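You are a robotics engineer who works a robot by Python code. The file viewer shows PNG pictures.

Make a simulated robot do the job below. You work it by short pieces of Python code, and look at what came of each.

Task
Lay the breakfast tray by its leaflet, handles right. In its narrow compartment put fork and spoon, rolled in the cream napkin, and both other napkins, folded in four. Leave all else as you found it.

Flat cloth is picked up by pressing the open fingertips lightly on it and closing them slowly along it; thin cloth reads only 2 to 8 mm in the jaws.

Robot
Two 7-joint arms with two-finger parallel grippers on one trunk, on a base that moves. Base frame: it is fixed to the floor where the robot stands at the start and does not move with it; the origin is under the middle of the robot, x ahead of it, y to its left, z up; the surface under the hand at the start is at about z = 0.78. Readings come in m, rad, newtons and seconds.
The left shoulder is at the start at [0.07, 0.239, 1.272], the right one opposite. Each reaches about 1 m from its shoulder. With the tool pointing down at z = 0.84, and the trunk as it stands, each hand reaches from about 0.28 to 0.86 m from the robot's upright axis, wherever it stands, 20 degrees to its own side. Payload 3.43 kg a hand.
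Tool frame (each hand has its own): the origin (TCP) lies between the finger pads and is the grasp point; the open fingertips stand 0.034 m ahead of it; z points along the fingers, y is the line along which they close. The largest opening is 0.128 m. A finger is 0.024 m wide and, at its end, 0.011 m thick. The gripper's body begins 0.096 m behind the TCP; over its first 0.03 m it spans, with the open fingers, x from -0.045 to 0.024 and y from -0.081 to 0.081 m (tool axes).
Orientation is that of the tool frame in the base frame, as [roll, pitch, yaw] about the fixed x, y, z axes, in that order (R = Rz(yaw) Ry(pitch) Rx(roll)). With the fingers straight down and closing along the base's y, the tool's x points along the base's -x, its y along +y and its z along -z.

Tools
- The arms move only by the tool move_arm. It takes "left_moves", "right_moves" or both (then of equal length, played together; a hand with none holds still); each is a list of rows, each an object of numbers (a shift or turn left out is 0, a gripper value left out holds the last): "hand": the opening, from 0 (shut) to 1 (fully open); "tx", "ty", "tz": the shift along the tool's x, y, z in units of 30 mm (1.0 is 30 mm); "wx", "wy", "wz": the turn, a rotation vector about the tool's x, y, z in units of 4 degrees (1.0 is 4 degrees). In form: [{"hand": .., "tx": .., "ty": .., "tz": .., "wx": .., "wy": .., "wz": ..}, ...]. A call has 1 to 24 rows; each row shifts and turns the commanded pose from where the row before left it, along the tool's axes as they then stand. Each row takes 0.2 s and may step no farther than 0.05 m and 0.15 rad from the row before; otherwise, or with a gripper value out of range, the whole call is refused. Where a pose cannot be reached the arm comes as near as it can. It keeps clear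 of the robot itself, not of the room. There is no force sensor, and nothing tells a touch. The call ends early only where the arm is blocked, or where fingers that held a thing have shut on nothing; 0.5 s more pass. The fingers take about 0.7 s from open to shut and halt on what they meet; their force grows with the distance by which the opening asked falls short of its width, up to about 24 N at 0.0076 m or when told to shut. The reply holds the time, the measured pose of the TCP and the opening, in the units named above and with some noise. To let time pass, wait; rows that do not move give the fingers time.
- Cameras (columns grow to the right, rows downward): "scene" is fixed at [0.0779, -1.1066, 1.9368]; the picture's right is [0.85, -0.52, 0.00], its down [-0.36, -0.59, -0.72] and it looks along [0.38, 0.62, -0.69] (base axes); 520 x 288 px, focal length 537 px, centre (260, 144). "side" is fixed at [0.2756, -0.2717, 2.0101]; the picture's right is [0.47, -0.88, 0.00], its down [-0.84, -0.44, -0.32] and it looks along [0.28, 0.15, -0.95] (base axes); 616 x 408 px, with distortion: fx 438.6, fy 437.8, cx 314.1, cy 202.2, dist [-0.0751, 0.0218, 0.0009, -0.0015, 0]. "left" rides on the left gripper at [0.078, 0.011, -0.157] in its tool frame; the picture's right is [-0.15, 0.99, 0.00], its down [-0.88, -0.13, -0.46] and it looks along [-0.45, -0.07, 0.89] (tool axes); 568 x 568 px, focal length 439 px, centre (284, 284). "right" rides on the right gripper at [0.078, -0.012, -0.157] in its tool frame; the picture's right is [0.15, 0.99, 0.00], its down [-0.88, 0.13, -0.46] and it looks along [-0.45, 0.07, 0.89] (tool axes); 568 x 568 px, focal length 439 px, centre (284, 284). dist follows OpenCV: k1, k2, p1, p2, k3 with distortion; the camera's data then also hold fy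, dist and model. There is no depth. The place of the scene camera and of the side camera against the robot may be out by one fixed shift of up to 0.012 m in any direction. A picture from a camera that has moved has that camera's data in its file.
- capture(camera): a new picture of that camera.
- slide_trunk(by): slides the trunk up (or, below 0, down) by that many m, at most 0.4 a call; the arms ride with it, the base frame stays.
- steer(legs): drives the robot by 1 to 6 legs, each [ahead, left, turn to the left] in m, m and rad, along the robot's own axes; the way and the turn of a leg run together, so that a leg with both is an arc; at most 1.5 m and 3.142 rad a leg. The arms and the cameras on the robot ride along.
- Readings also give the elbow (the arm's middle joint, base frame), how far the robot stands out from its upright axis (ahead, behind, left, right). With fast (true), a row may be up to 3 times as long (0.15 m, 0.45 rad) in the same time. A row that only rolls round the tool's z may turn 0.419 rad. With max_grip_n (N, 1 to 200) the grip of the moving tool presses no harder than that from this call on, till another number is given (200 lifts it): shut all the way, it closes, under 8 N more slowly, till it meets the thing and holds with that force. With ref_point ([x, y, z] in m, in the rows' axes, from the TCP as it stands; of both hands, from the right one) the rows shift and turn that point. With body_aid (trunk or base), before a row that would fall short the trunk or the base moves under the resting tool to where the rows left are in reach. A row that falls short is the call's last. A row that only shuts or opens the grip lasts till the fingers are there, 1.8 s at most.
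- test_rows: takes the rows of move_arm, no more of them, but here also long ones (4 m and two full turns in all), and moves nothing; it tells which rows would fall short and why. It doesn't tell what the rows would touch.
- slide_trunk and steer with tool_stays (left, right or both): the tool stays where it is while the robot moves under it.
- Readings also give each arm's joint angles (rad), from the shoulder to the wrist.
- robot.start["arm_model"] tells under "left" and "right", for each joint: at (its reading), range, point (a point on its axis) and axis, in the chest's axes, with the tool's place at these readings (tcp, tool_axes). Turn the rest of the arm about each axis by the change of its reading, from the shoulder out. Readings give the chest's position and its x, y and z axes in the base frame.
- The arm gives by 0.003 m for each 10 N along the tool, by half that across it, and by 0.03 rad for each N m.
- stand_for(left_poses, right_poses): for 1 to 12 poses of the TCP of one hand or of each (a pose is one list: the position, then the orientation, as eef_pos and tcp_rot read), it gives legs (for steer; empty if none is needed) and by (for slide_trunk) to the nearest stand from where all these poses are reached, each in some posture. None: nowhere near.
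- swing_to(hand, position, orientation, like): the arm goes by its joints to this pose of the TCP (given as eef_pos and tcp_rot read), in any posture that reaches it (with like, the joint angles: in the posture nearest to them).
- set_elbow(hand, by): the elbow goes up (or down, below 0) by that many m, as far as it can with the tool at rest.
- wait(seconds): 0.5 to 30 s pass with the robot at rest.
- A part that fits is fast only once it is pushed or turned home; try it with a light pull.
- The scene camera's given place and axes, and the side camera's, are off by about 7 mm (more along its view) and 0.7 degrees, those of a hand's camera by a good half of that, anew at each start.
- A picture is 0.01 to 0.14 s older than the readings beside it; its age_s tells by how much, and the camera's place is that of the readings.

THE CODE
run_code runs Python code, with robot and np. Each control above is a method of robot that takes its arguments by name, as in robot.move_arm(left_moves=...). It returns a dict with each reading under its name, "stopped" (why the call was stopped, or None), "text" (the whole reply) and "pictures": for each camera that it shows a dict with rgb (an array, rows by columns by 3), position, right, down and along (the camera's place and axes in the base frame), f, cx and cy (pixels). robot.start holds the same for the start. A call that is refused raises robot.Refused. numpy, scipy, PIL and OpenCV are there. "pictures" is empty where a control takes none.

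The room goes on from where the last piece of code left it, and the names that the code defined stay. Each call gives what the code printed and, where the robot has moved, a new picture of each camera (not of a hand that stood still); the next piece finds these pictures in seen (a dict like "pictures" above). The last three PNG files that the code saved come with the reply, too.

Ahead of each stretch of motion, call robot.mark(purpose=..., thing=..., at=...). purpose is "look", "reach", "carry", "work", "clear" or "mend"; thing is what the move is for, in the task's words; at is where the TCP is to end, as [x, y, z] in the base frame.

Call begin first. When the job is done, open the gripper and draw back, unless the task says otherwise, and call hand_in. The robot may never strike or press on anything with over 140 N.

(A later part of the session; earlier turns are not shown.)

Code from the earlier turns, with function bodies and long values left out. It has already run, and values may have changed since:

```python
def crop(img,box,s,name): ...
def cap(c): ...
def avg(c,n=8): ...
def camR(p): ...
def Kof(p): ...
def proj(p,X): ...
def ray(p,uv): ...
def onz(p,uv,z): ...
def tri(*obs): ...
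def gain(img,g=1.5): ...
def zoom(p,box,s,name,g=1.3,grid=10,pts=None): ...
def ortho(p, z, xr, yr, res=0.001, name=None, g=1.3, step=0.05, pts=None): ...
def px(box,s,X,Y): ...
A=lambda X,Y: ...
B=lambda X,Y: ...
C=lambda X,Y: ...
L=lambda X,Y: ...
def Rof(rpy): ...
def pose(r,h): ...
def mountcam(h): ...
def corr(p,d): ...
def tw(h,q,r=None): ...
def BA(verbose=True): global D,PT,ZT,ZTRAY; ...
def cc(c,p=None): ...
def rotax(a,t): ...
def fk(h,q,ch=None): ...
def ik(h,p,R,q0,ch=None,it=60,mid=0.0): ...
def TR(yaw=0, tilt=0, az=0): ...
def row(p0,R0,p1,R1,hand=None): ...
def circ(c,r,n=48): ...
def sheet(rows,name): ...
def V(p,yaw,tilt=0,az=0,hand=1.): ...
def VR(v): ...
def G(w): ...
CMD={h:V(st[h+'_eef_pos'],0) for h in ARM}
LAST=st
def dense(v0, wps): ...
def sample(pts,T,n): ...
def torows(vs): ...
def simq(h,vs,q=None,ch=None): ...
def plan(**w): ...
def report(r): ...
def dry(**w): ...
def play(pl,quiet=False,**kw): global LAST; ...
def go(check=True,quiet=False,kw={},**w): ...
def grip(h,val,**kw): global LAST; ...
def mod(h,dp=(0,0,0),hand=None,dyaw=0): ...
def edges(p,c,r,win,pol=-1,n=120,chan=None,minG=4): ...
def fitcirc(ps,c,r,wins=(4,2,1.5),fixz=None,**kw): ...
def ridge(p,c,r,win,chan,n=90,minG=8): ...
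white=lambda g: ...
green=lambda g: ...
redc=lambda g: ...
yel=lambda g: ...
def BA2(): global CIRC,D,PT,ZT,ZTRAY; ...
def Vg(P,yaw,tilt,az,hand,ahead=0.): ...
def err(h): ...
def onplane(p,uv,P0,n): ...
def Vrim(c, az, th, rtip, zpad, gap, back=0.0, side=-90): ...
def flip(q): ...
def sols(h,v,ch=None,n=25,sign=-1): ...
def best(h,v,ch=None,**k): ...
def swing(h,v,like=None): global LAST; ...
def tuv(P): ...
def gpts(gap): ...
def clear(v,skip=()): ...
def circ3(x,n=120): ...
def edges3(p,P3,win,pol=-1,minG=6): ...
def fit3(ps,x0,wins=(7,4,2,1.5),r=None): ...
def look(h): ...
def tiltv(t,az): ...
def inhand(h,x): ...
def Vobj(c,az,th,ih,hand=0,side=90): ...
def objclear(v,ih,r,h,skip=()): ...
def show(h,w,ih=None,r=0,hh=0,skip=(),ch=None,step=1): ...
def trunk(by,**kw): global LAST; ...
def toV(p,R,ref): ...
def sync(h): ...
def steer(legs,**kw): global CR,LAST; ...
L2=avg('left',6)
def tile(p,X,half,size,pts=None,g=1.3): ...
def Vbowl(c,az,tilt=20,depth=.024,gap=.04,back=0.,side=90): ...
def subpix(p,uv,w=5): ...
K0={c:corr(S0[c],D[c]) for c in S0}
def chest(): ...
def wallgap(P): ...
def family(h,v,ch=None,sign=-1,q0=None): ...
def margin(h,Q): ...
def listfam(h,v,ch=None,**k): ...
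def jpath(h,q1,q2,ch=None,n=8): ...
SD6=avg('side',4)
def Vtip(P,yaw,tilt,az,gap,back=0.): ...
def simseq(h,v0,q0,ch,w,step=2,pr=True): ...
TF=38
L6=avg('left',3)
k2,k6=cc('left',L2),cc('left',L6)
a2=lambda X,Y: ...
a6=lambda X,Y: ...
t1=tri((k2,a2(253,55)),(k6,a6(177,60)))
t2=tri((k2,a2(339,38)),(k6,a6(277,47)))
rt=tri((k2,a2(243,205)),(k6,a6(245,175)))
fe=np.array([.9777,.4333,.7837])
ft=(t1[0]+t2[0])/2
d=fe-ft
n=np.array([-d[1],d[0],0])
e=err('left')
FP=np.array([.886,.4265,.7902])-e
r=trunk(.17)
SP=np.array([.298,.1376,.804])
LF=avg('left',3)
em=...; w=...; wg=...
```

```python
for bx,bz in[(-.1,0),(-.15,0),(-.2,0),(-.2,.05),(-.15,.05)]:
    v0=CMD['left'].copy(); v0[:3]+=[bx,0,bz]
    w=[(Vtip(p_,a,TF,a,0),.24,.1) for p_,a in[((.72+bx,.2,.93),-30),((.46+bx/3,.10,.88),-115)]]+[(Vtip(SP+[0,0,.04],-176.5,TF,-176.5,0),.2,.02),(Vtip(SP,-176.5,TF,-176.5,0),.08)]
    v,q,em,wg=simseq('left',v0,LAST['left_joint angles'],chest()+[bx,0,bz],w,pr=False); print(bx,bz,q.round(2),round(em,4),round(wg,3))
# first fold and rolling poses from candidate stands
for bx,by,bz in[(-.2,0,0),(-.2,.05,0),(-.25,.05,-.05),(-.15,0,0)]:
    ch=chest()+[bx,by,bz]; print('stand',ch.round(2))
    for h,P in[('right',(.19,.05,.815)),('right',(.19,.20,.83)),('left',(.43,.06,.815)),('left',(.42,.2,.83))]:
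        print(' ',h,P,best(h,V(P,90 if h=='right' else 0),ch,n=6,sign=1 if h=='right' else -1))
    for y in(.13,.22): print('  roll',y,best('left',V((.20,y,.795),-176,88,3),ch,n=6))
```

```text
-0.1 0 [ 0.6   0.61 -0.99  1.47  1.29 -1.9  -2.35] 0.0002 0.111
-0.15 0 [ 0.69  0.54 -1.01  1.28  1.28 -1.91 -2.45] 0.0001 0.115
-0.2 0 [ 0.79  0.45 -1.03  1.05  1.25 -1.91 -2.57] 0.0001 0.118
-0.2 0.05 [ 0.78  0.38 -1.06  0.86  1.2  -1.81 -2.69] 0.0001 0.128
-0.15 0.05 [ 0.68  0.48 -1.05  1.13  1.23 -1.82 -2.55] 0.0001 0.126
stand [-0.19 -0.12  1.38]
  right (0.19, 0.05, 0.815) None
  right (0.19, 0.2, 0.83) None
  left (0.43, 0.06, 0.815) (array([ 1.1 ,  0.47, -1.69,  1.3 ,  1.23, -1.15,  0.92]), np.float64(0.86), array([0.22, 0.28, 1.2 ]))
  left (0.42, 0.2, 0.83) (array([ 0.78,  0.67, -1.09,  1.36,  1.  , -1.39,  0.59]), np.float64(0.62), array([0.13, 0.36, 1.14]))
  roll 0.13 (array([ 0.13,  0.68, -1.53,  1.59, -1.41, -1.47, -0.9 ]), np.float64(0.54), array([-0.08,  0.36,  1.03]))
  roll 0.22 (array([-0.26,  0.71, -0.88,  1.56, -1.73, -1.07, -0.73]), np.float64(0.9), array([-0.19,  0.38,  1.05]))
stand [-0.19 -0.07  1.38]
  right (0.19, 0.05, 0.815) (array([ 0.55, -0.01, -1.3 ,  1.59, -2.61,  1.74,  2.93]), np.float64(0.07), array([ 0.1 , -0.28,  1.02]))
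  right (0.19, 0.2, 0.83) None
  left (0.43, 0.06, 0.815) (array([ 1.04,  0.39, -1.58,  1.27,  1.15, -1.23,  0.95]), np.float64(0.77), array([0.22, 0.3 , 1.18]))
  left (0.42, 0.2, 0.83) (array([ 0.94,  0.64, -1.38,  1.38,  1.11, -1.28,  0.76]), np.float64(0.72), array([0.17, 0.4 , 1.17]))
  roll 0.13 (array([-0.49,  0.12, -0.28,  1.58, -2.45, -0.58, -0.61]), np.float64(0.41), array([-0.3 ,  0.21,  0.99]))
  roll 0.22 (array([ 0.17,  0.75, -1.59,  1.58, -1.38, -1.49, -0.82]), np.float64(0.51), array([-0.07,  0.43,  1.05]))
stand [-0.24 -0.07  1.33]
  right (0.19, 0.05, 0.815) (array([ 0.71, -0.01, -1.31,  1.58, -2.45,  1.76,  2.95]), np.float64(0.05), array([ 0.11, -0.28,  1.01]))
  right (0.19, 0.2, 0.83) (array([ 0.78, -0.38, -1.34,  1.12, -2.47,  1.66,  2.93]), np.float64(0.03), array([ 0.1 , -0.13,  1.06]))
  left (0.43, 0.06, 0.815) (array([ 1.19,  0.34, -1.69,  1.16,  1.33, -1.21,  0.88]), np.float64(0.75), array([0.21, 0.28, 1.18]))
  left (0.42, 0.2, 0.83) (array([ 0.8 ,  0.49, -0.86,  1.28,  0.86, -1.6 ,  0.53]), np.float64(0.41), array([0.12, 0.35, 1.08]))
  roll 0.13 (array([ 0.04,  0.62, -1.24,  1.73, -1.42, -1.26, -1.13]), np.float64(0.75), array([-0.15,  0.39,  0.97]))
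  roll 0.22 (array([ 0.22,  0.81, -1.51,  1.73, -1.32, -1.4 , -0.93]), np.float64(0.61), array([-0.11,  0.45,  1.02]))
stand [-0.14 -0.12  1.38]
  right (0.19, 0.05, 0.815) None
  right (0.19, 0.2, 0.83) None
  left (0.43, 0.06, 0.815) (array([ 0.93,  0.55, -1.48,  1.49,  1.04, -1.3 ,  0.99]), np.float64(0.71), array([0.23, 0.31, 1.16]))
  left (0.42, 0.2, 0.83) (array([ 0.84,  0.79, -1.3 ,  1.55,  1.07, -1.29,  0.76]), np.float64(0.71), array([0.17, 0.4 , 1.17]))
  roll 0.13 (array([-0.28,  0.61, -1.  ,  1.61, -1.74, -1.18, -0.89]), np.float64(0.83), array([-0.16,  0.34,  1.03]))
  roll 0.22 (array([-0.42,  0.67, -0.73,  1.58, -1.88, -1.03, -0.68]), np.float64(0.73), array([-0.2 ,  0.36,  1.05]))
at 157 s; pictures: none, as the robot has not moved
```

```python
for bx,by,bz in[(-.2,0,0),(-.2,.03,0),(-.2,.03,-.06)]:
    ch=chest()+[bx,by,bz]; print('stand',ch.round(2))
    v0=CMD['right'].copy(); v0[:3]+=[bx,by,bz]
    w=[(Vtip((.2,.045,.86),183,0,0,.03),.24,.02),(Vtip((.2,.045,.78),183,0,0,.03),.2),(Vtip((.2,.10,.86),183,5,90,.03),.2),(Vtip((.195,.18,.80),183,5,90,.03),.2)]
    print(simseq('right',v0,LAST['right_joint angles'],ch,w,pr=False)[1:])
    v0=CMD['left'].copy(); v0[:3]+=[bx,by,bz]
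    w=[(Vtip(p_,a,TF,a,0),.24,.1) for p_,a in[((.72+bx,.2,.93),-30),((.46+bx/3,.10,.88),-115)]]+[(Vtip(SP+[0,0,.04],-176.5,TF,-176.5,0),.2,.02),(Vtip(SP,-176.5,TF,-176.5,0),.08)]
    w+=[(Vtip((.37,.1,.87),-177,10,180,.03),.24,.02),(Vtip((.42,.055,.78),-177,0,0,.03),.2),(Vtip((.42,.11,.86),-177,0,90,.03),.2),(Vtip((.415,.18,.81),-177,0,90,.03),.2)]
    v,q,em,wg=simseq('left',v0,LAST['left_joint angles'],ch,w,pr=False); print(q.round(2),round(em,4),round(wg,3))
    for sg in(-1,1):
        print('roll sign',sg); listfam('left',Vtip((.235,.135,.794),-177,89,3,.03),ch,sign=sg)
```

```text
0.24 -0.31  1.57  0.78  0.64  2.55] m 0.45 elb [-0.29  0.21  1.  ] wall 0.24
[-0.44 -0.32  0.44  1.57 -0.84  0.66 -2.51] m 0.08 elb [-0.28 -0.    1.  ] wall 0.46
[-0.47  0.27 -0.35  1.57  0.85  0.67  2.5 ] m 0.5 elb [-0.29  0.22  1.  ] wall 0.23
[-0.43 -0.35  0.48  1.57 -0.9   0.69 -2.47] m 0.05 elb [-0.27 -0.01  1.  ] wall 0.47
[-0.46  0.3  -0.39  1.57  0.91  0.7   2.46] m 0.54 elb [-0.28  0.23  1.  ] wall 0.22
[-0.41 -0.38  0.53  1.57 -0.97  0.73 -2.43] m 0.03 elb [-0.26 -0.03  1.  ] wall 0.48
[-0.45  0.33 -0.43  1.57  0.96  0.73  2.43] m 0.57 elb [-0.28  0.24  1.  ] wall 0.21
[-0.34  0.48 -0.7   1.57  1.24  0.93  2.29] m 0.71 elb [-0.23  0.3   1.01] wall 0.16
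[-0.17  0.61 -1.04  1.57  1.47  1.17  2.24] m 0.77 elb [-0.17  0.34  1.02] wall 0.12
[ 0.08  0.68 -1.44  1.57  1.68  1.42  2.24] m 0.58 elb [-0.1   0.36  1.03] wall 0.11
[ 0.34  0.66 -1.86  1.57  1.89  1.68  2.29] m 0.33 elb [-0.02  0.35  1.04] wall 0.12
[ 0.54  0.58 -2.22  1.57  2.09  1.89  2.39] m 0.12 elb [0.05 0.33 1.05] wall 0.15
stand [-0.19 -0.09  1.38]
(array([ 1.03984925, -0.32929477, -1.89326233,  1.22990334, -2.02551175,
        1.21079697,  1.65500387]), np.float64(3.040761086197684e-05), np.float64(0.6536170408890063))
[ 0.76  0.61 -1.03  1.43  0.94 -1.49 -2.42] 0.0001 0.1
roll sign -1
[-0.49  0.13 -0.24  1.56 -2.53 -0.58 -0.52] m 0.33 elb [-0.3   0.19  0.99] wall 0.26
[-0.43  0.31 -0.49  1.56 -2.13 -0.76 -0.78] m 0.71 elb [-0.27  0.26  1.  ] wall 0.2
[-0.51 -0.17  0.14  1.56  2.84 -0.52  0.18] m 0.02 elb [-0.31  0.08  1.  ] wall 0.37
[-0.36  0.4  -0.65  1.56 -1.96 -0.88 -0.87] m 0.79 elb [-0.25  0.29  1.  ] wall 0.16
[-0.5  -0.19  0.17  1.56  2.77 -0.53  0.24] m 0.09 elb [-0.3   0.07  1.  ] wall 0.38
[-0.34  0.42 -0.69  1.56 -1.93 -0.91 -0.88] m 0.81 elb [-0.24  0.3   1.  ] wall 0.16
[-0.5  -0.21  0.2   1.56  2.7  -0.55  0.29] m 0.16 elb [-0.3   0.06  1.  ] wall 0.39
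[-0.33  0.44 -0.73  1.56 -1.9  -0.94 -0.9 ] m 0.83 elb [-0.23  0.31  1.  ] wall 0.15
[-0.49 -0.24  0.23  1.56  2.63 -0.56  0.35] m 0.16 elb [-0.3   0.05  1.  ] wall 0.4
[-0.31  0.46 -0.77  1.56 -1.86 -0.97 -0.91] m 0.84 elb [-0.22  0.31  1.  ] wall 0.15
[-0.49 -0.26  0.27  1.56  2.56 -0.58  0.4 ] m 0.14 elb [-0.29  0.04  1.  ] wall 0.41
[-0.29  0.47 -0.81  1.56 -1.83 -1.   -0.92] m 0.86 elb [-0.22  0.32  1.  ] wall 0.14
[-0.48 -0.29  0.31  1.56  2.49 -0.6   0.45] m 0.11 elb [-0.29  0.03  1.  ] wall 0.42
[-0.27  0.49 -0.85  1.56 -1.8  -1.03 -0.93] m 0.89 elb [-0.21  0.33  1.  ] wall 0.13
[-0.47 -0.32  0.35  1.56  2.42 -0.62  0.5 ] m 0.08 elb [-0.29  0.02  1.  ] wall 0.43
[-0.24  0.51 -0.89  1.56 -1.77 -1.06 -0.94] m 0.91 elb [-0.2   0.33  1.  ] wall 0.13
[-0.46 -0.35  0.39  1.56  2.35 -0.65  0.55] m 0.06 elb [-0.28  0.01  1.  ] wall 0.44
[-0.22  0.52 -0.94  1.56 -1.74 -1.09 -0.94] m 0.92 elb [-0.19  0.34  1.  ] wall 0.12
[-0.44 -0.38  0.44  1.56  2.27 -0.68  0.6 ] m 0.02 elb [-0.27  0.    1.01] wall 0.46
[-0.17  0.55 -1.02  1.56 -1.69 -1.15 -0.95] m 0.85 elb [-0.18  0.35  1.01] wall 0.12
[ 0.03  0.62 -1.36  1.56 -1.5  -1.38 -0.96] m 0.63 elb [-0.11  0.37  1.02] wall 0.1
[ 0.26  0.62 -1.74  1.56 -1.31 -1.61 -0.92] m 0.39 elb [-0.04  0.37  1.03] wall 0.1
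[ 0.48  0.56 -2.1   1.56 -1.1  -1.84 -0.83] m 0.17 elb [0.03 0.35 1.04] wall 0.13
roll sign 1
[-0.49  0.13 -0.24  1.57  0.61  0.58  2.62] m 0.38 elb [-0.3   0.19  0.99] wall 0.26
[-0.43  0.31 -0.49  1.56  1.01  0.76  2.36] m 0.64 elb [-0.27  0.26  1.  ] wall 0.2
[-0.51 -0.18  0.16  1.56 -0.34  0.53 -2.93] m 0.08 elb [-0.3   0.08  1.  ] wall 0.38
[-0.35  0.41 -0.67  1.56  1.2   0.9   2.26] m 0.74 elb [-0.24  0.3   1.  ] wall 0.16
[-0.5  -0.2   0.19  1.56 -0.41  0.54 -2.87] m 0.13 elb [-0.3   0.07  1.  ] wall 0.39
[-0.34  0.43 -0.71  1.56  1.23  0.92  2.25] m 0.75 elb [-0.24  0.31  1.  ] wall 0.15
[-0.5  -0.23  0.22  1.56 -0.49  0.55 -2.82] m 0.17 elb [-0.3   0.06  1.  ] wall 0.4
[-0.32  0.44 -0.73  1.56  1.25  0.94  2.24] m 0.76 elb [-0.23  0.31  1.  ] wall 0.15
[-0.49 -0.25  0.25  1.56 -0.56  0.57 -2.76] m 0.15 elb [-0.3   0.05  1.  ] wall 0.41
[-0.29  0.47 -0.79  1.56  1.3   0.99  2.22] m 0.78 elb [-0.22  0.32  1.  ] wall 0.14
[-0.48 -0.28  0.29  1.56 -0.63  0.59 -2.71] m 0.12 elb [-0.29  0.04  1.  ] wall 0.42
[-0.28  0.48 -0.83  1.56  1.32  1.01  2.22] m 0.78 elb [-0.21  0.32  1.  ] wall 0.14
[-0.47 -0.31  0.33  1.56 -0.7   0.61 -2.66] m 0.09 elb [-0.29  0.03  1.  ] wall 0.43
[-0.24  0.51 -0.89  1.56  1.37  1.06  2.2 ] m 0.8 elb [-0.2   0.33  1.  ] wall 0.13
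[-0.46 -0.33  0.37  1.56 -0.76  0.64 -2.62] m 0.07 elb [-0.28  0.02  1.  ] wall 0.44
[-0.23  0.52 -0.92  1.56  1.39  1.08  2.2 ] m 0.8 elb [-0.2   0.34  1.  ] wall 0.13
[-0.45 -0.36  0.41  1.56 -0.83  0.66 -2.57] m 0.04 elb [-0.28  0.01  1.01] wall 0.45
[-0.19  0.54 -0.99  1.56  1.43  1.13  2.19] m 0.81 elb [-0.18  0.34  1.01] wall 0.12
[-0.44 -0.38  0.44  1.56 -0.87  0.68 -2.54] m 0.02 elb [-0.27  0.    1.01] wall 0.46
[-0.17  0.55 -1.02  1.56  1.45  1.15  2.19] m 0.81 elb [-0.18  0.35  1.01] wall 0.12
[ 0.03  0.62 -1.36  1.56  1.64  1.38  2.18] m 0.63 elb [-0.11  0.37  1.02] wall 0.1
[ 0.27  0.62 -1.75  1.56  1.83  1.62  2.22] m 0.39 elb [-0.04  0.37  1.03] wall 0.1
[ 0.49  0.55 -2.12  1.56  2.05  1.85  2.31] m 0.16 elb [0.04 0.35 1.04] wall 0.13
stand [-0.19 -0.09  1.32]
(array([ 1.13597655, -0.31352989, -1.84015625,  1.35981136, -1.97268175,
        1.28779986,  1.72006089]), np.float64(3.040761086197684e-05), np.float64(0.660861876318785))
[ 0.85  0.67 -1.07  1.55  1.03 -1.56 -2.34] 0.0002 0.092
roll sign -1
[-0.56  0.14 -0.22  1.79 -2.37 -0.46 -0.71] m 0.5 elb [-0.33  0.2   0.95] wall 0.25
[-0.5   0.31 -0.43  1.79 -2.01 -0.65 -0.97] m 0.65 elb [-0.3   0.27  0.95] wall 0.19
[-0.4   0.47 -0.66  1.79 -1.79 -0.86 -1.08] m 0.72 elb [-0.26  0.32  0.95] wall 0.13
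[-0.24  0.6  -0.94  1.79 -1.63 -1.1  -1.12] m 0.72 elb [-0.2   0.37  0.96] wall 0.09
[-0.04  0.69 -1.25  1.79 -1.5  -1.32 -1.12] m 0.69 elb [-0.13  0.39  0.97] wall 0.07
[ 0.19  0.71 -1.59  1.79 -1.37 -1.54 -1.08] m 0.47 elb [-0.06  0.4   0.98] wall 0.07
[ 0.43  0.68 -1.94  1.79 -1.22 -1.76 -1.02] m 0.25 elb [0.01 0.39 1.  ] wall 0.08
[ 0.63  0.58 -2.26  1.79 -1.05 -1.98 -0.92] m 0.03 elb [0.08 0.36 1.01] wall 0.12
roll sign 1
[-0.57  0.13 -0.21  1.79  0.76  0.45  2.44] m 0.54 elb [-0.33  0.2   0.95] wall 0.26
[-0.5   0.32 -0.43  1.79  1.13  0.65  2.17] m 0.65 elb [-0.3   0.27  0.95] wall 0.19
[-0.59 -0.05 -0.02  1.79  0.12  0.35  2.98] m 0.02 elb [-0.34  0.12  0.95] wall 0.33
[-0.48  0.35 -0.48  1.79  1.19  0.69  2.14] m 0.67 elb [-0.29  0.28  0.95] wall 0.17
[-0.58 -0.14  0.08  1.79 -0.25  0.36 -2.98] m 0.02 elb [-0.33  0.09  0.95] wall 0.36
[-0.44  0.43 -0.58  1.79  1.29  0.79  2.09] m 0.71 elb [-0.27  0.31  0.95] wall 0.15
[-0.58 -0.18  0.12  1.79 -0.41  0.37 -2.84] m 0.16 elb [-0.33  0.07  0.95] wall 0.38
[-0.41  0.46 -0.64  1.79  1.33  0.84  2.07] m 0.72 elb [-0.26  0.32  0.95] wall 0.14
[-0.57 -0.22  0.17  1.79 -0.55  0.4  -2.72] m 0.18 elb [-0.33  0.06  0.95] wall 0.4
[-0.38  0.49 -0.7   1.79  1.37  0.89  2.05] m 0.72 elb [-0.25  0.33  0.95] wall 0.13
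[-0.57 -0.27  0.22  1.79 -0.7   0.43 -2.6 ] m 0.13 elb [-0.32  0.04  0.96] wall 0.41
[-0.35  0.53 -0.76  1.79  1.41  0.95  2.04] m 0.72 elb [-0.24  0.34  0.96] wall 0.12
[-0.56 -0.29  0.25  1.79 -0.77  0.45 -2.55] m 0.11 elb [-0.32  0.03  0.96] wall 0.42
[-0.35  0.53 -0.77  1.79  1.42  0.95  2.04] m 0.72 elb [-0.23  0.34  0.96] wall 0.12
[-0.55 -0.32  0.28  1.79 -0.83  0.48 -2.49] m 0.08 elb [-0.32  0.02  0.96] wall 0.43
[-0.32  0.55 -0.82  1.79  1.45  1.    2.03] m 0.72 elb [-0.22  0.35  0.96] wall 0.11
[-0.54 -0.35  0.31  1.79 -0.9   0.51 -2.44] m 0.05 elb [-0.31  0.01  0.96] wall 0.45
[-0.28  0.58 -0.88  1.79  1.48  1.05  2.03] m 0.72 elb [-0.21  0.36  0.96] wall 0.1
[-0.06  0.68 -1.22  1.79  1.63  1.3   2.02] m 0.71 elb [-0.14  0.39  0.97] wall 0.07
[ 0.17  0.71 -1.56  1.79  1.76  1.52  2.05] m 0.48 elb [-0.07  0.4   0.98] wall 0.07
[ 0.41  0.68 -1.91  1.79  1.9   1.74  2.11] m 0.26 elb [0.   0.39 1.  ] wall 0.08
[ 0.62  0.59 -2.24  1.79  2.08  1.96  2.21] m 0.04 elb [0.07 0.36 1.01] wall 0.12
at 157 s; pictures: none, as the robot has not moved
```

```python
def safe_go(**w):
    if 'left' in w:
        _,q,em,wg=simseq('left',CMD['left'],LAST['left_joint angles'],chest(),w['left'],pr=False); print('ik',round(em,4),'wall',round(wg,3)); assert em<.003 and wg>.094
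    return go(**w)
r=safe_go(left=[(Vtip((.80,.18,.95),-25,TF,-25,0),.24)],quiet=True)
r=steer([[-.2,.03,0]])
w=[(Vtip((.42,.10,.88),-112,TF,-112,0),.24,.1),(Vtip(SP+[0,0,.04],-176.5,TF,-176.5,0),.2,.02),(Vtip(SP+[0,0,.016],-176.5,TF,-176.5,0),.08)]
r=safe_go(left=w)
L7=avg('left',3)
zoom(cc('left',L7),(150,0,420,400),2.5,'a.png',grid=20)
```

```text
ik 0.0002 wall 0.175
left [0.585  0.2205 0.9769] err mm [0. 0. 0.] deg [-0.  0.  0.] gap 0.0063 q [ 0.63  0.5  -0.36  1.41  0.76 -1.22 -0.2 ] elb [0.1229, 0.338, 1.092]
right [ 0.2348 -0.1882  1.0795] err mm [0. 0. 0.] deg [ 0.  0. -0.] gap 0.0374 q [ 1.44  0.54 -1.64  2.28 -1.74  1.54  2.45] elb [0.2571, -0.525, 1.332]
t 161.8 chest [-0.1891, -0.0958, 1.3823] stopped None
[-0.1942, -0.0957, 0.001] [0.81, 0.3, 0.51, 0.5]
ik 0.0 wall 0.132
left [0.3181 0.1387 0.8469] err mm [-0.8 -0.2  0.1] deg [-0.  -0.1  0. ] gap 0.0063 q [ 0.92  0.49 -1.33  1.15  1.5  -1.77 -2.44] elb [0.191, 0.319, 1.152]
right [ 0.2346 -0.1884  1.0796] err mm [-0.2 -0.2  0.1] deg [ 0.  0. -0.] gap 0.0374 q [ 1.44  0.54 -1.64  2.28 -1.74  1.54  2.45] elb [0.2571, -0.525, 1.332]
t 166.8 chest [-0.1894, -0.0961, 1.3823] stopped None
at 167 s; pictures: scene, right, left, side, a.png
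```

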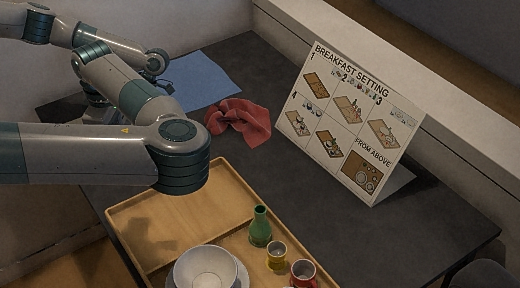

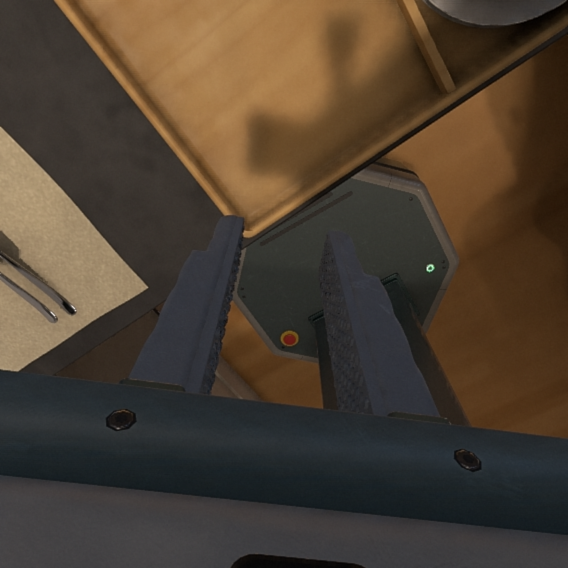

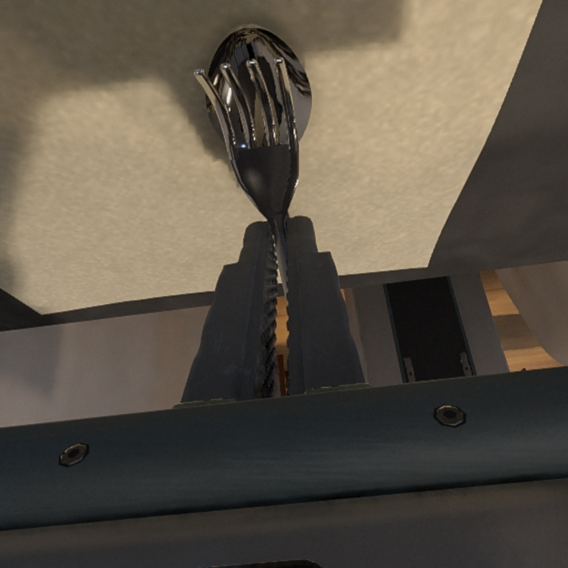

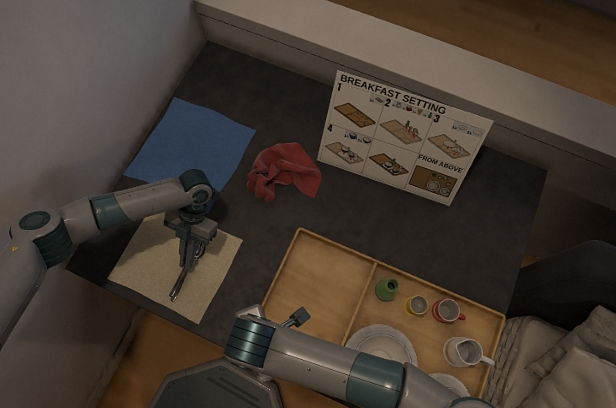

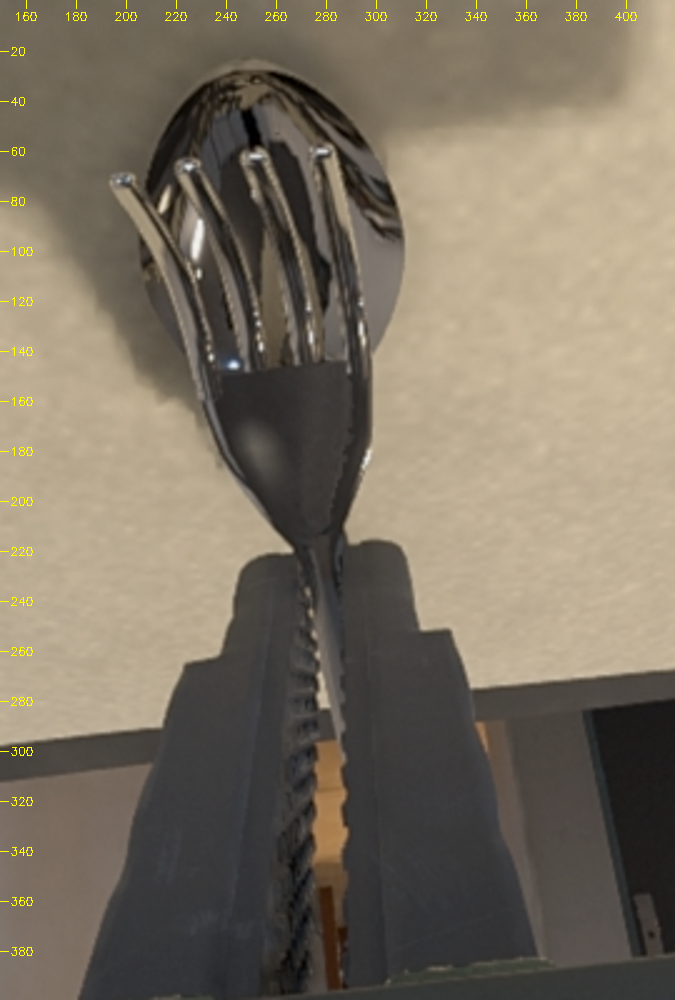

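```python
R13=avg('right',3); k7=cc('left',L7); kr=cc('right',R13); s8=cc('side',avg('side',6))
print('spoon tip',onz(k7,(250,24),.791),'sides',onz(k7,[(205,100),(311,100)],.793))
print('fork tips',onz(k7,[(198.5,71),(278,60)],.7998+.0305),'root',onz(k7,[(231,150),(298,143)],.7825+.0305))
print('spoon end',onz(kr,(73,312),.782),'fork end',onz(kr,(54,320),.782+.0305))
sheet([[tile(kr,np.array([.23,.135,.79]),60,500),tile(s8,np.array([.24,.135,.79]),25,500,g=1.6)]],'a.png')
```

```text
spoon tip [0.38037451 0.13930083 0.791     ] sides [[0.35513669 0.15869558 0.793     ]
 [0.35043593 0.12009155 0.793     ]]
fork tips [[0.39613061 0.15202881 0.8303    ]
 [0.39697156 0.1327203  0.8303    ]] root [[0.35008332 0.15069146 0.813     ]
 [0.35028298 0.12694455 0.813     ]]
spoon end [0.20033427 0.12768419 0.782     ] fork end [0.21049893 0.12955864 0.8125    ]
at 167 s; pictures: a.png
```

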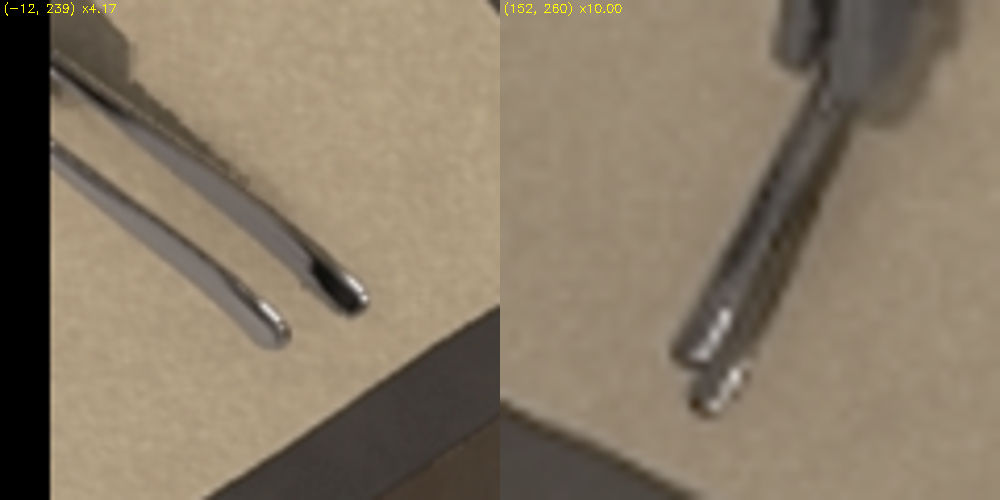

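```python
SP2=SP+[0,-.0008,0]
r=go(check=False,left=[(Vtip(SP2,-176.5,TF,-176.5,0),.035)])
robot.mark(purpose='clear',thing='fork',at=[.37,.1,.89])
r=go(check=False,quiet=True,left=[(mod('left',hand=G(.0135)),.01)]); print(r['left_finger_gap'])
L8=avg('left',2); R14=avg('right',2)
sheet([[tile(cc('left',L8),np.array([.33,.138,.80]),150,600),tile(cc('right',R14),np.array([.23,.135,.79]),60,600)]],'a.png')
```

```text
left [0.318  0.1384 0.8306] err mm [-0.9  0.3 -0.2] deg [ 0.1 -0.1  0.1] gap 0.0063 q [ 0.91  0.47 -1.34  1.1   1.49 -1.75 -2.47] elb [0.19, 0.311, 1.145]
right [ 0.2346 -0.1884  1.0797] err mm [-0.2 -0.2  0.2] deg [ 0.  0. -0.] gap 0.0374 q [ 1.44  0.54 -1.64  2.28 -1.74  1.54  2.45] elb [0.2571, -0.525, 1.332]
t 167.7 chest [-0.1895, -0.0961, 1.3823] stopped None
0.0137
at 170 s; pictures: scene, left, side, a.png
```

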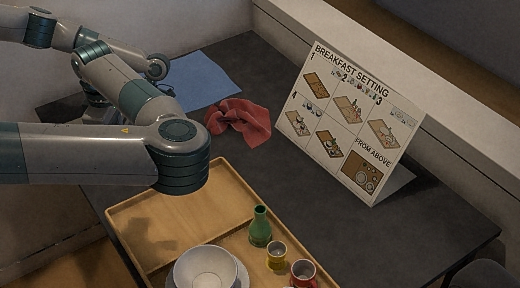

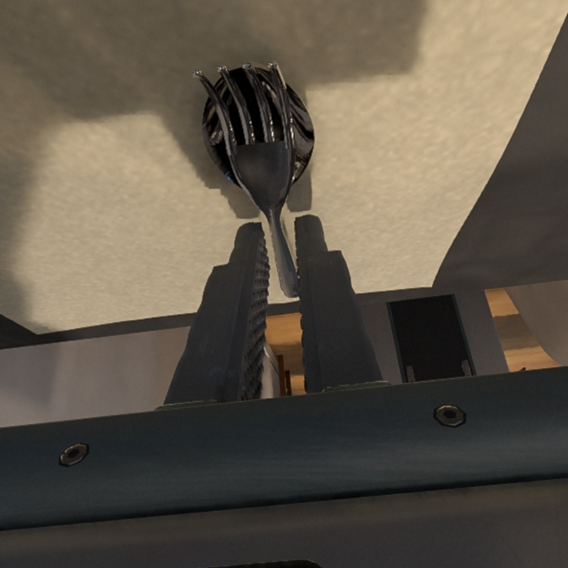

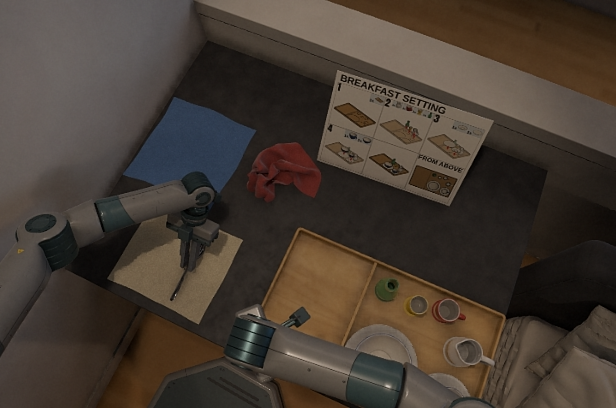

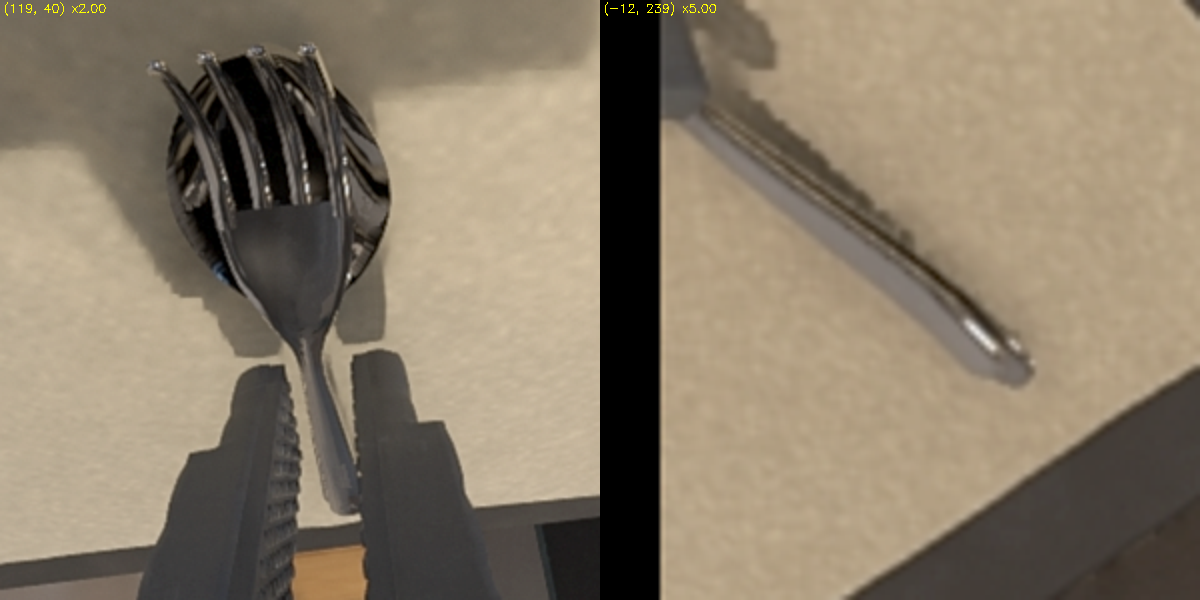

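```python
robot.mark(purpose='reach',thing='cream napkin',at=[.415,.06,.813])
GP=.03
PN=np.array([.205,.0325+.004+GP/2,.78]); PF=np.array([.415,.0435+.004+GP/2,.78])
wl=[(mod('left',(0,0,.05),hand=G(.02)),.1,.02),(Vtip(PF+[0,0,.07],-177,0,0,GP),.2,.02),(Vtip(PF+[0,0,.03],-177,0,0,GP),.12)]
wr=[(Vtip(PN+[0,-.02,.11],183,0,0,GP),.2,.04),(Vtip(PN+[0,0,.03],183,0,0,GP),.12)]
r=safe_go(left=wl,right=wr)
L9=avg('left',3); R15=avg('right',3)
a=ortho(cc('left',L9),.78,(.30,.48),(0,.2),.0004,'a.png',step=.02); a=ortho(cc('right',R15),.78,(.12,.30),(0,.2),.0004,'b.png',step=.02)
```

```text
ik 0.0001 wall 0.157
left [0.414  0.0632 0.8437] err mm [-1.   0.7 -0.3] deg [ 0.1  0.1 -0. ] gap 0.03 q [ 0.94  0.48 -1.36  1.44  1.02 -1.41 -2.14] elb [0.196, 0.313, 1.155]
right [0.2049 0.0518 0.8434] err mm [-0.1  0.3 -0.6] deg [-0.1  0.2  0.1] gap 0.0313 q [ 1.12 -0.09 -1.92  1.58 -2.04  1.3   1.76] elb [0.251, -0.266, 1.187]
t 172.8 chest [-0.1896, -0.0946, 1.3829] stopped None
at 173 s; pictures: scene, right, left, side, a.png, b.png
```

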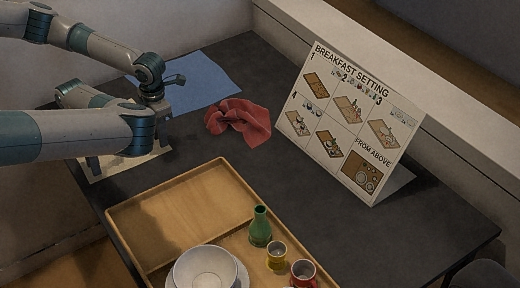

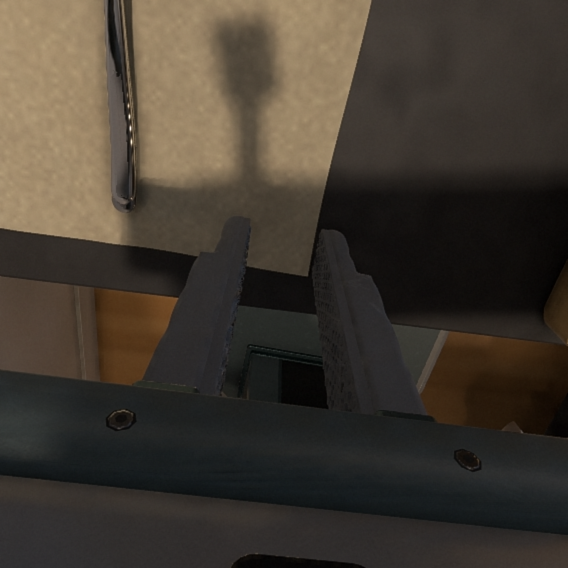

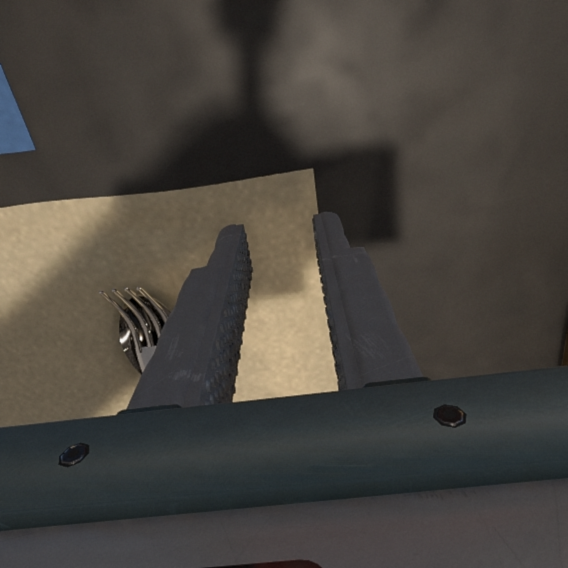

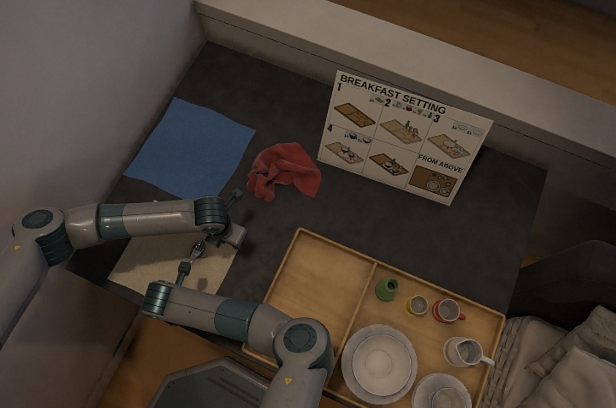

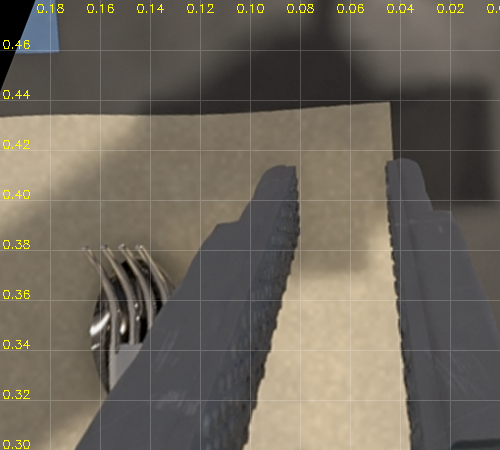

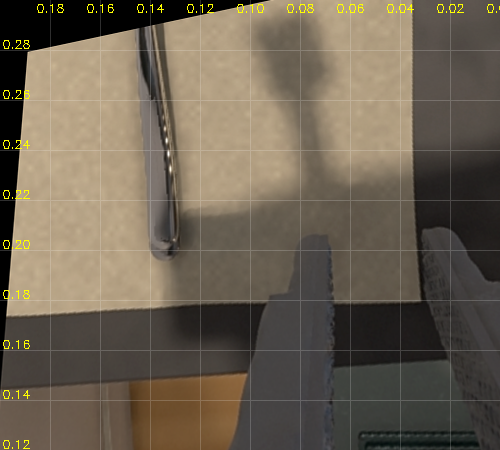

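```python
PN[2]=PF[2]=.7788
r=go(check=False,left=[(Vtip(PF+[0,0,.008],-177,0,0,GP),.08),(Vtip(PF,-177,0,0,GP),.025)],right=[(Vtip(PN+[0,0,.008],183,0,0,GP),.08),(Vtip(PN,183,0,0,GP),.025)])
```

```text
left [0.4145 0.063  0.8152] err mm [-0.5  0.5  2.4] deg [-0.  -0.  -0.1] gap 0.0298 q [ 0.91  0.45 -1.37  1.37  1.   -1.35 -2.17] elb [0.192, 0.303, 1.143]
right [0.2049 0.0524 0.8151] err mm [-0.1  0.9  2.3] deg [-0.1 -0.   0.1] gap 0.0304 q [ 1.08 -0.1  -1.95  1.51 -2.08  1.26  1.74] elb [0.242, -0.263, 1.171]
t 174.5 chest [-0.1914, -0.095, 1.383] stopped None
at 175 s; pictures: scene, right, left, side
```

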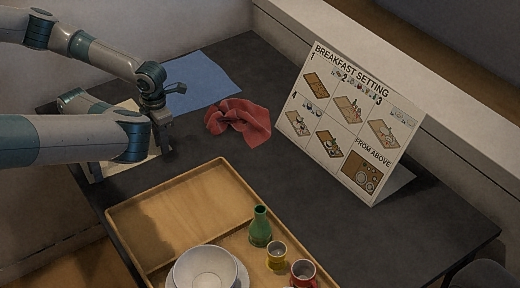

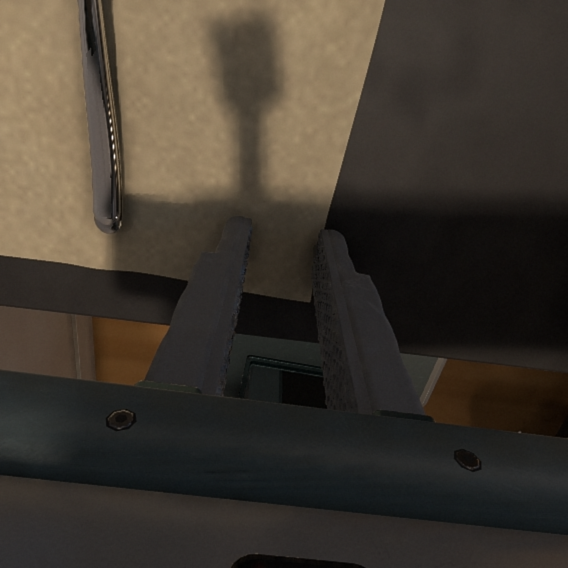

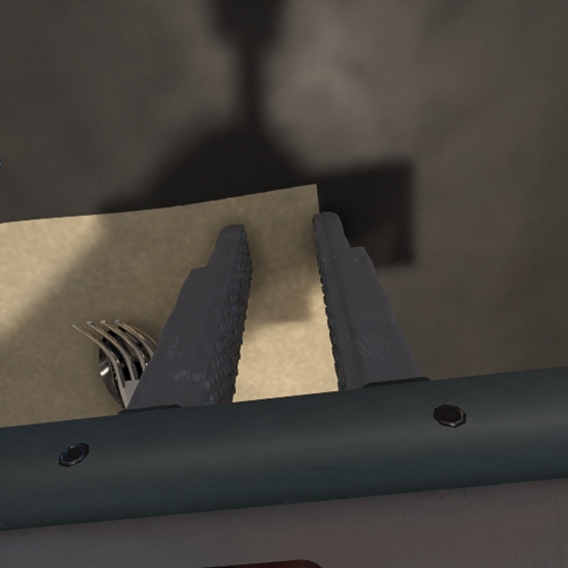

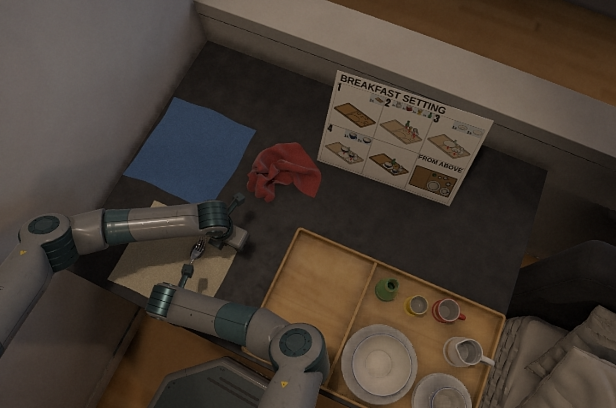

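```python
def lin(v0,v1,n): return np.array([v0+(v1-v0)*t for t in np.linspace(0,1,n+1)])
def pinch(shift,n=6,hold=2,**kw):
    pl={}
    for h,d in shift.items():
        v1=mod(h,d,hand=0); pl[h]=np.vstack([lin(CMD[h],v1,n)]+[v1]*hold)
    return play(pl,**kw)
robot.mark(purpose='work',thing='cream napkin',at=[.41,.18,.84])
r=pinch({'left':(0,.013,.0008),'right':(0,.013,.0008)})
def hands(name='a.png',half=110,size=600,hs=('right','left'),g=1.3):
    t=[]
    for h in hs:
        p=cc(h,avg(h,2)); P,R=pose(LAST,h); t.append(tile(p,P+R@[0,0,.03],half,size,g=g))
    sheet([t],name)
hands()
```

```text
left [0.4141 0.075  0.8153] err mm [-0.9 -0.5  1.7] deg [-0.2 -0.3 -0.2] gap 0.0019 q [ 0.9   0.48 -1.37  1.39  1.01 -1.34 -2.18] elb [0.188, 0.314, 1.144]
right [0.2051 0.0649 0.8152] err mm [0.1 0.4 1.6] deg [-0.3 -0.1  0.1] gap 0.0076 q [ 1.07 -0.13 -1.94  1.48 -2.07  1.27  1.73] elb [0.238, -0.25, 1.17]
t 176.2 chest [-0.1908, -0.0953, 1.3829] stopped None
at 176 s; pictures: scene, right, left, side, a.png
```

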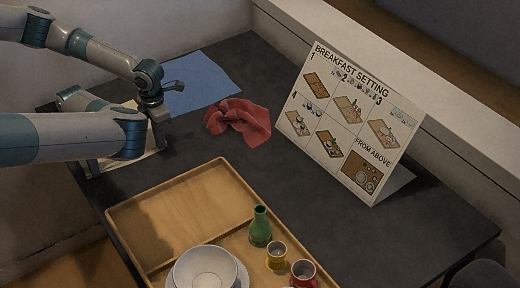

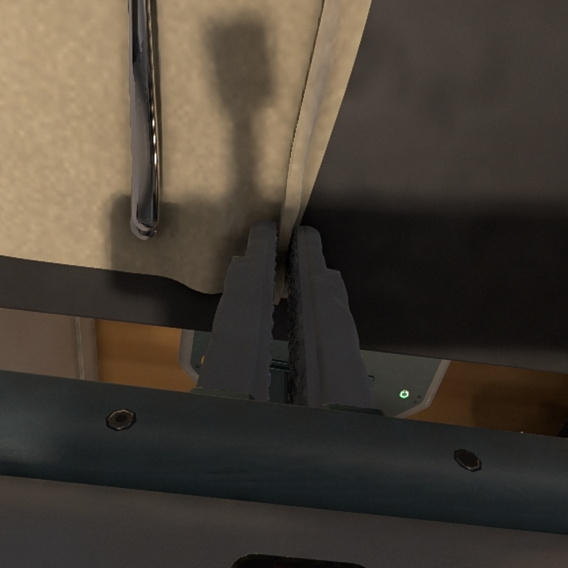

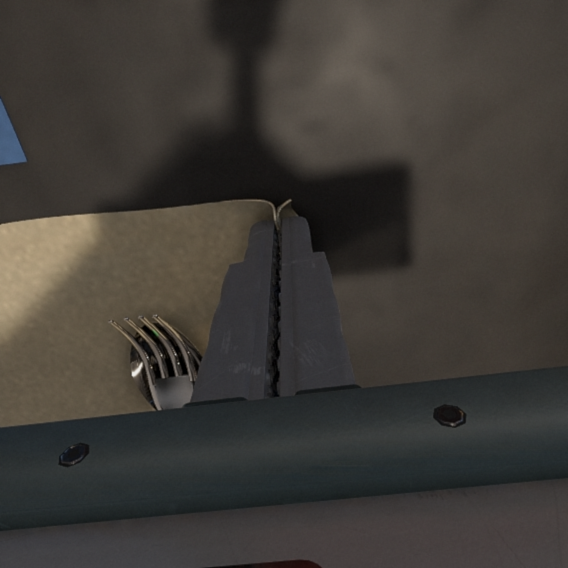

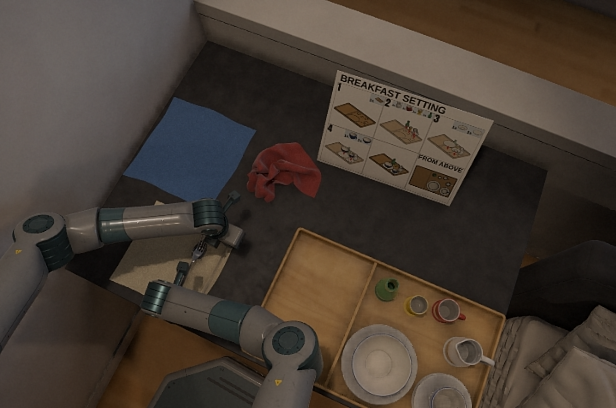

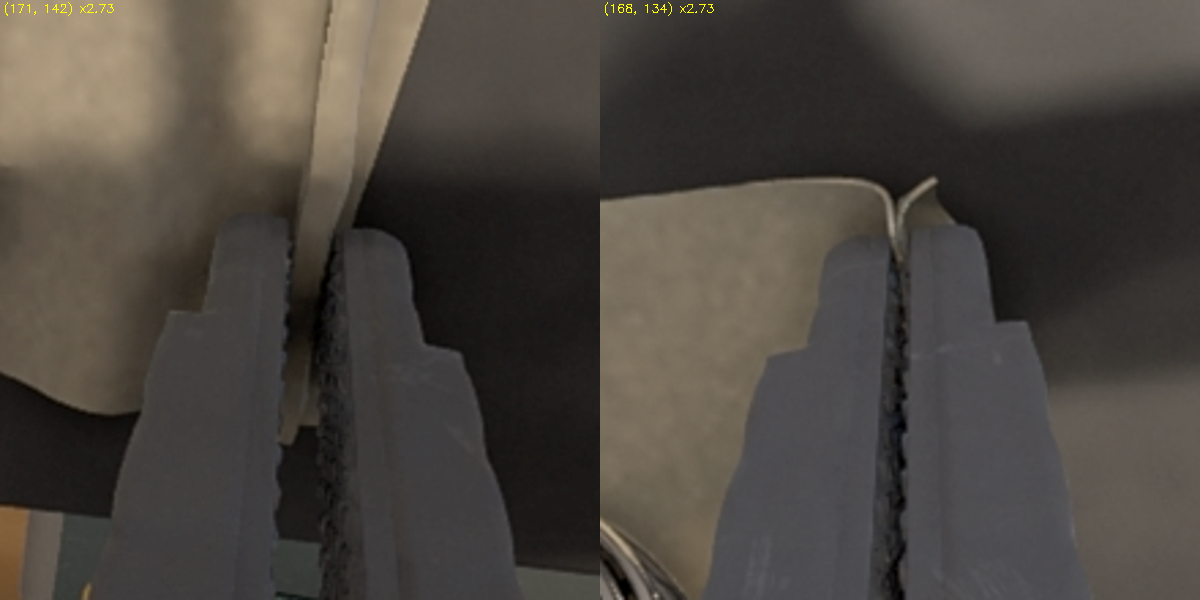

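```python
wl=[(Vtip((.414,.082,.803),-177,5,-87,0),.06,.015),(Vtip((.413,.115,.824),-177,18,-87,0),.07,.015),(Vtip((.412,.148,.816),-177,35,-87,0),.06)]
wr=[(Vtip((.205,.072,.803),183,0,-87,0),.06,.015),(Vtip((.204,.11,.824),183,3,-87,0),.07,.015),(Vtip((.203,.152,.808),183,8,-87,0),.06)]
r=safe_go(left=wl,right=wr)
hands(half=160)
```

```text
ik 0.0001 wall 0.063
Traceback (most recent call last):
  File "code77", line 4, in <module>
    r=safe_go(left=wl,right=wr)
  File "code71", line 4, in safe_go
    _,q,em,wg=simseq('left',CMD['left'],LAST['left_joint angles'],chest(),w['left'],pr=False); print('ik',round(em,4),'wall',round(wg,3)); assert em<.003 and wg>.094
                                                                                                                                                  ^^^^^^^^^^^^^^^^^^^
AssertionError
at 176 s; pictures: none, as the robot has not moved
```

```python
wl=[(Vtip((.414,.082,.803),-177,2,-87,0),.06,.015),(Vtip((.413,.115,.824),-177,7,-87,0),.07,.015),(Vtip((.412,.148,.815),-177,14,-87,0),.06)]
r=safe_go(left=wl,right=wr)
hands(half=160)
```

```text
ik 0.0002 wall 0.083
Traceback (most recent call last):
  File "code78", line 3, in <module>
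    r=safe_go(left=wl,right=wr)
  File "code71", line 4, in safe_go
    _,q,em,wg=simseq('left',CMD['left'],LAST['left_joint angles'],chest(),w['left'],pr=False); print('ik',round(em,4),'wall',round(wg,3)); assert em<.003 and wg>.094
                                                                                                                                                  ^^^^^^^^^^^^^^^^^^^
AssertionError
at 176 s; pictures: none, as the robot has not moved
```

```python
def elbow(h,by):
    global LAST
    r=robot.set_elbow(hand=h,by=by); LAST=r; report(r); return r
r=elbow('left',-.055)
wl=[(Vtip((.414,.082,.803),-177,4,-87,0),.06,.015),(Vtip((.413,.115,.824),-177,13,-87,0),.07,.015),(Vtip((.412,.148,.815),-177,25,-87,0),.06)]
r=safe_go(left=wl,right=wr)
hands(half=160)
```

```text
left [0.4142 0.0756 0.8153] err mm [-0.8  0.1  1.7] deg [-0.2 -0.3 -0.2] gap 0.0019 q [ 0.71  0.41 -1.01  1.39  0.79 -1.53 -2.33] elb [0.15, 0.289, 1.089]
right [0.205  0.0651 0.8152] err mm [0.  0.6 1.6] deg [-0.3 -0.1  0.1] gap 0.0076 q [ 1.07 -0.13 -1.94  1.47 -2.07  1.26  1.73] elb [0.238, -0.249, 1.17]
t 177.5 chest [-0.1909, -0.0954, 1.3833] stopped None
ik 0.0001 wall 0.099
right hand would fall short: row 10 (row 10: the arm would meet the robot's body; short by 0.011 m and 0.017 rad; the last pose is in reach with the trunk moved by -0.2 m; with body_aid the robot looks for a place from which the rows are in reach)
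Traceback (most recent call last):
  File "code79", line 7, in <module>
    r=safe_go(left=wl,right=wr)
  File "code71", line 5, in safe_go
    return go(**w)
  File "code10", line 69, in go
    if not t.startswith('every'): print(t); raise RuntimeError('not in reach')
                                            ^^^^^^^^^^^^^^^^^^^^^^^^^^^^^^^^^^
RuntimeError: not in reach
at 177 s; pictures: scene, side
```

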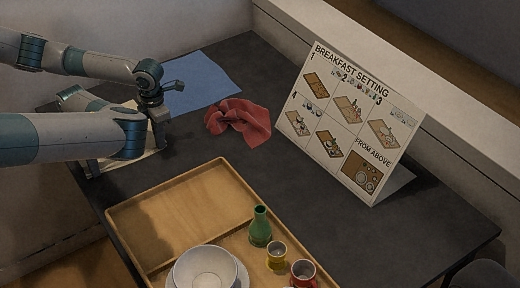

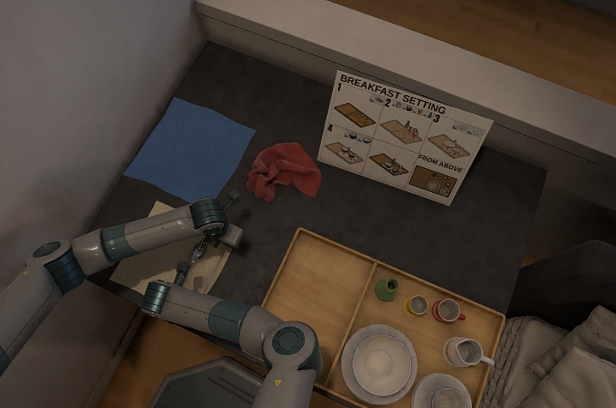

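```python
wr=[(Vtip((.205,.072,.803),183,0,93,0),.06,.015),(Vtip((.204,.11,.824),183,2,93,0),.07,.015),(Vtip((.203,.152,.808),183,3,93,0),.06)]
r=safe_go(left=wl,right=wr)
hands(half=160)
```

```text
ik 0.0001 wall 0.099
left [0.4103 0.1632 0.8452] err mm [-0.9  0.9 -0.6] deg [ 0.1 -0.2 -0.3] gap 0.0019 q [ 0.58  0.65 -0.75  1.41  1.23 -1.32 -2.7 ] elb [0.089, 0.385, 1.1]
right [0.2027 0.152  0.8414] err mm [-0.4  1.8 -0.6] deg [-0.1 -0.2  0.1] gap 0.0076 q [ 1.07 -0.29 -1.89  1.31 -2.02  1.25  1.69] elb [0.223, -0.184, 1.181]
t 180.5 chest [-0.1902, -0.0935, 1.3824] stopped None
at 181 s; pictures: scene, right, left, side, a.png
```

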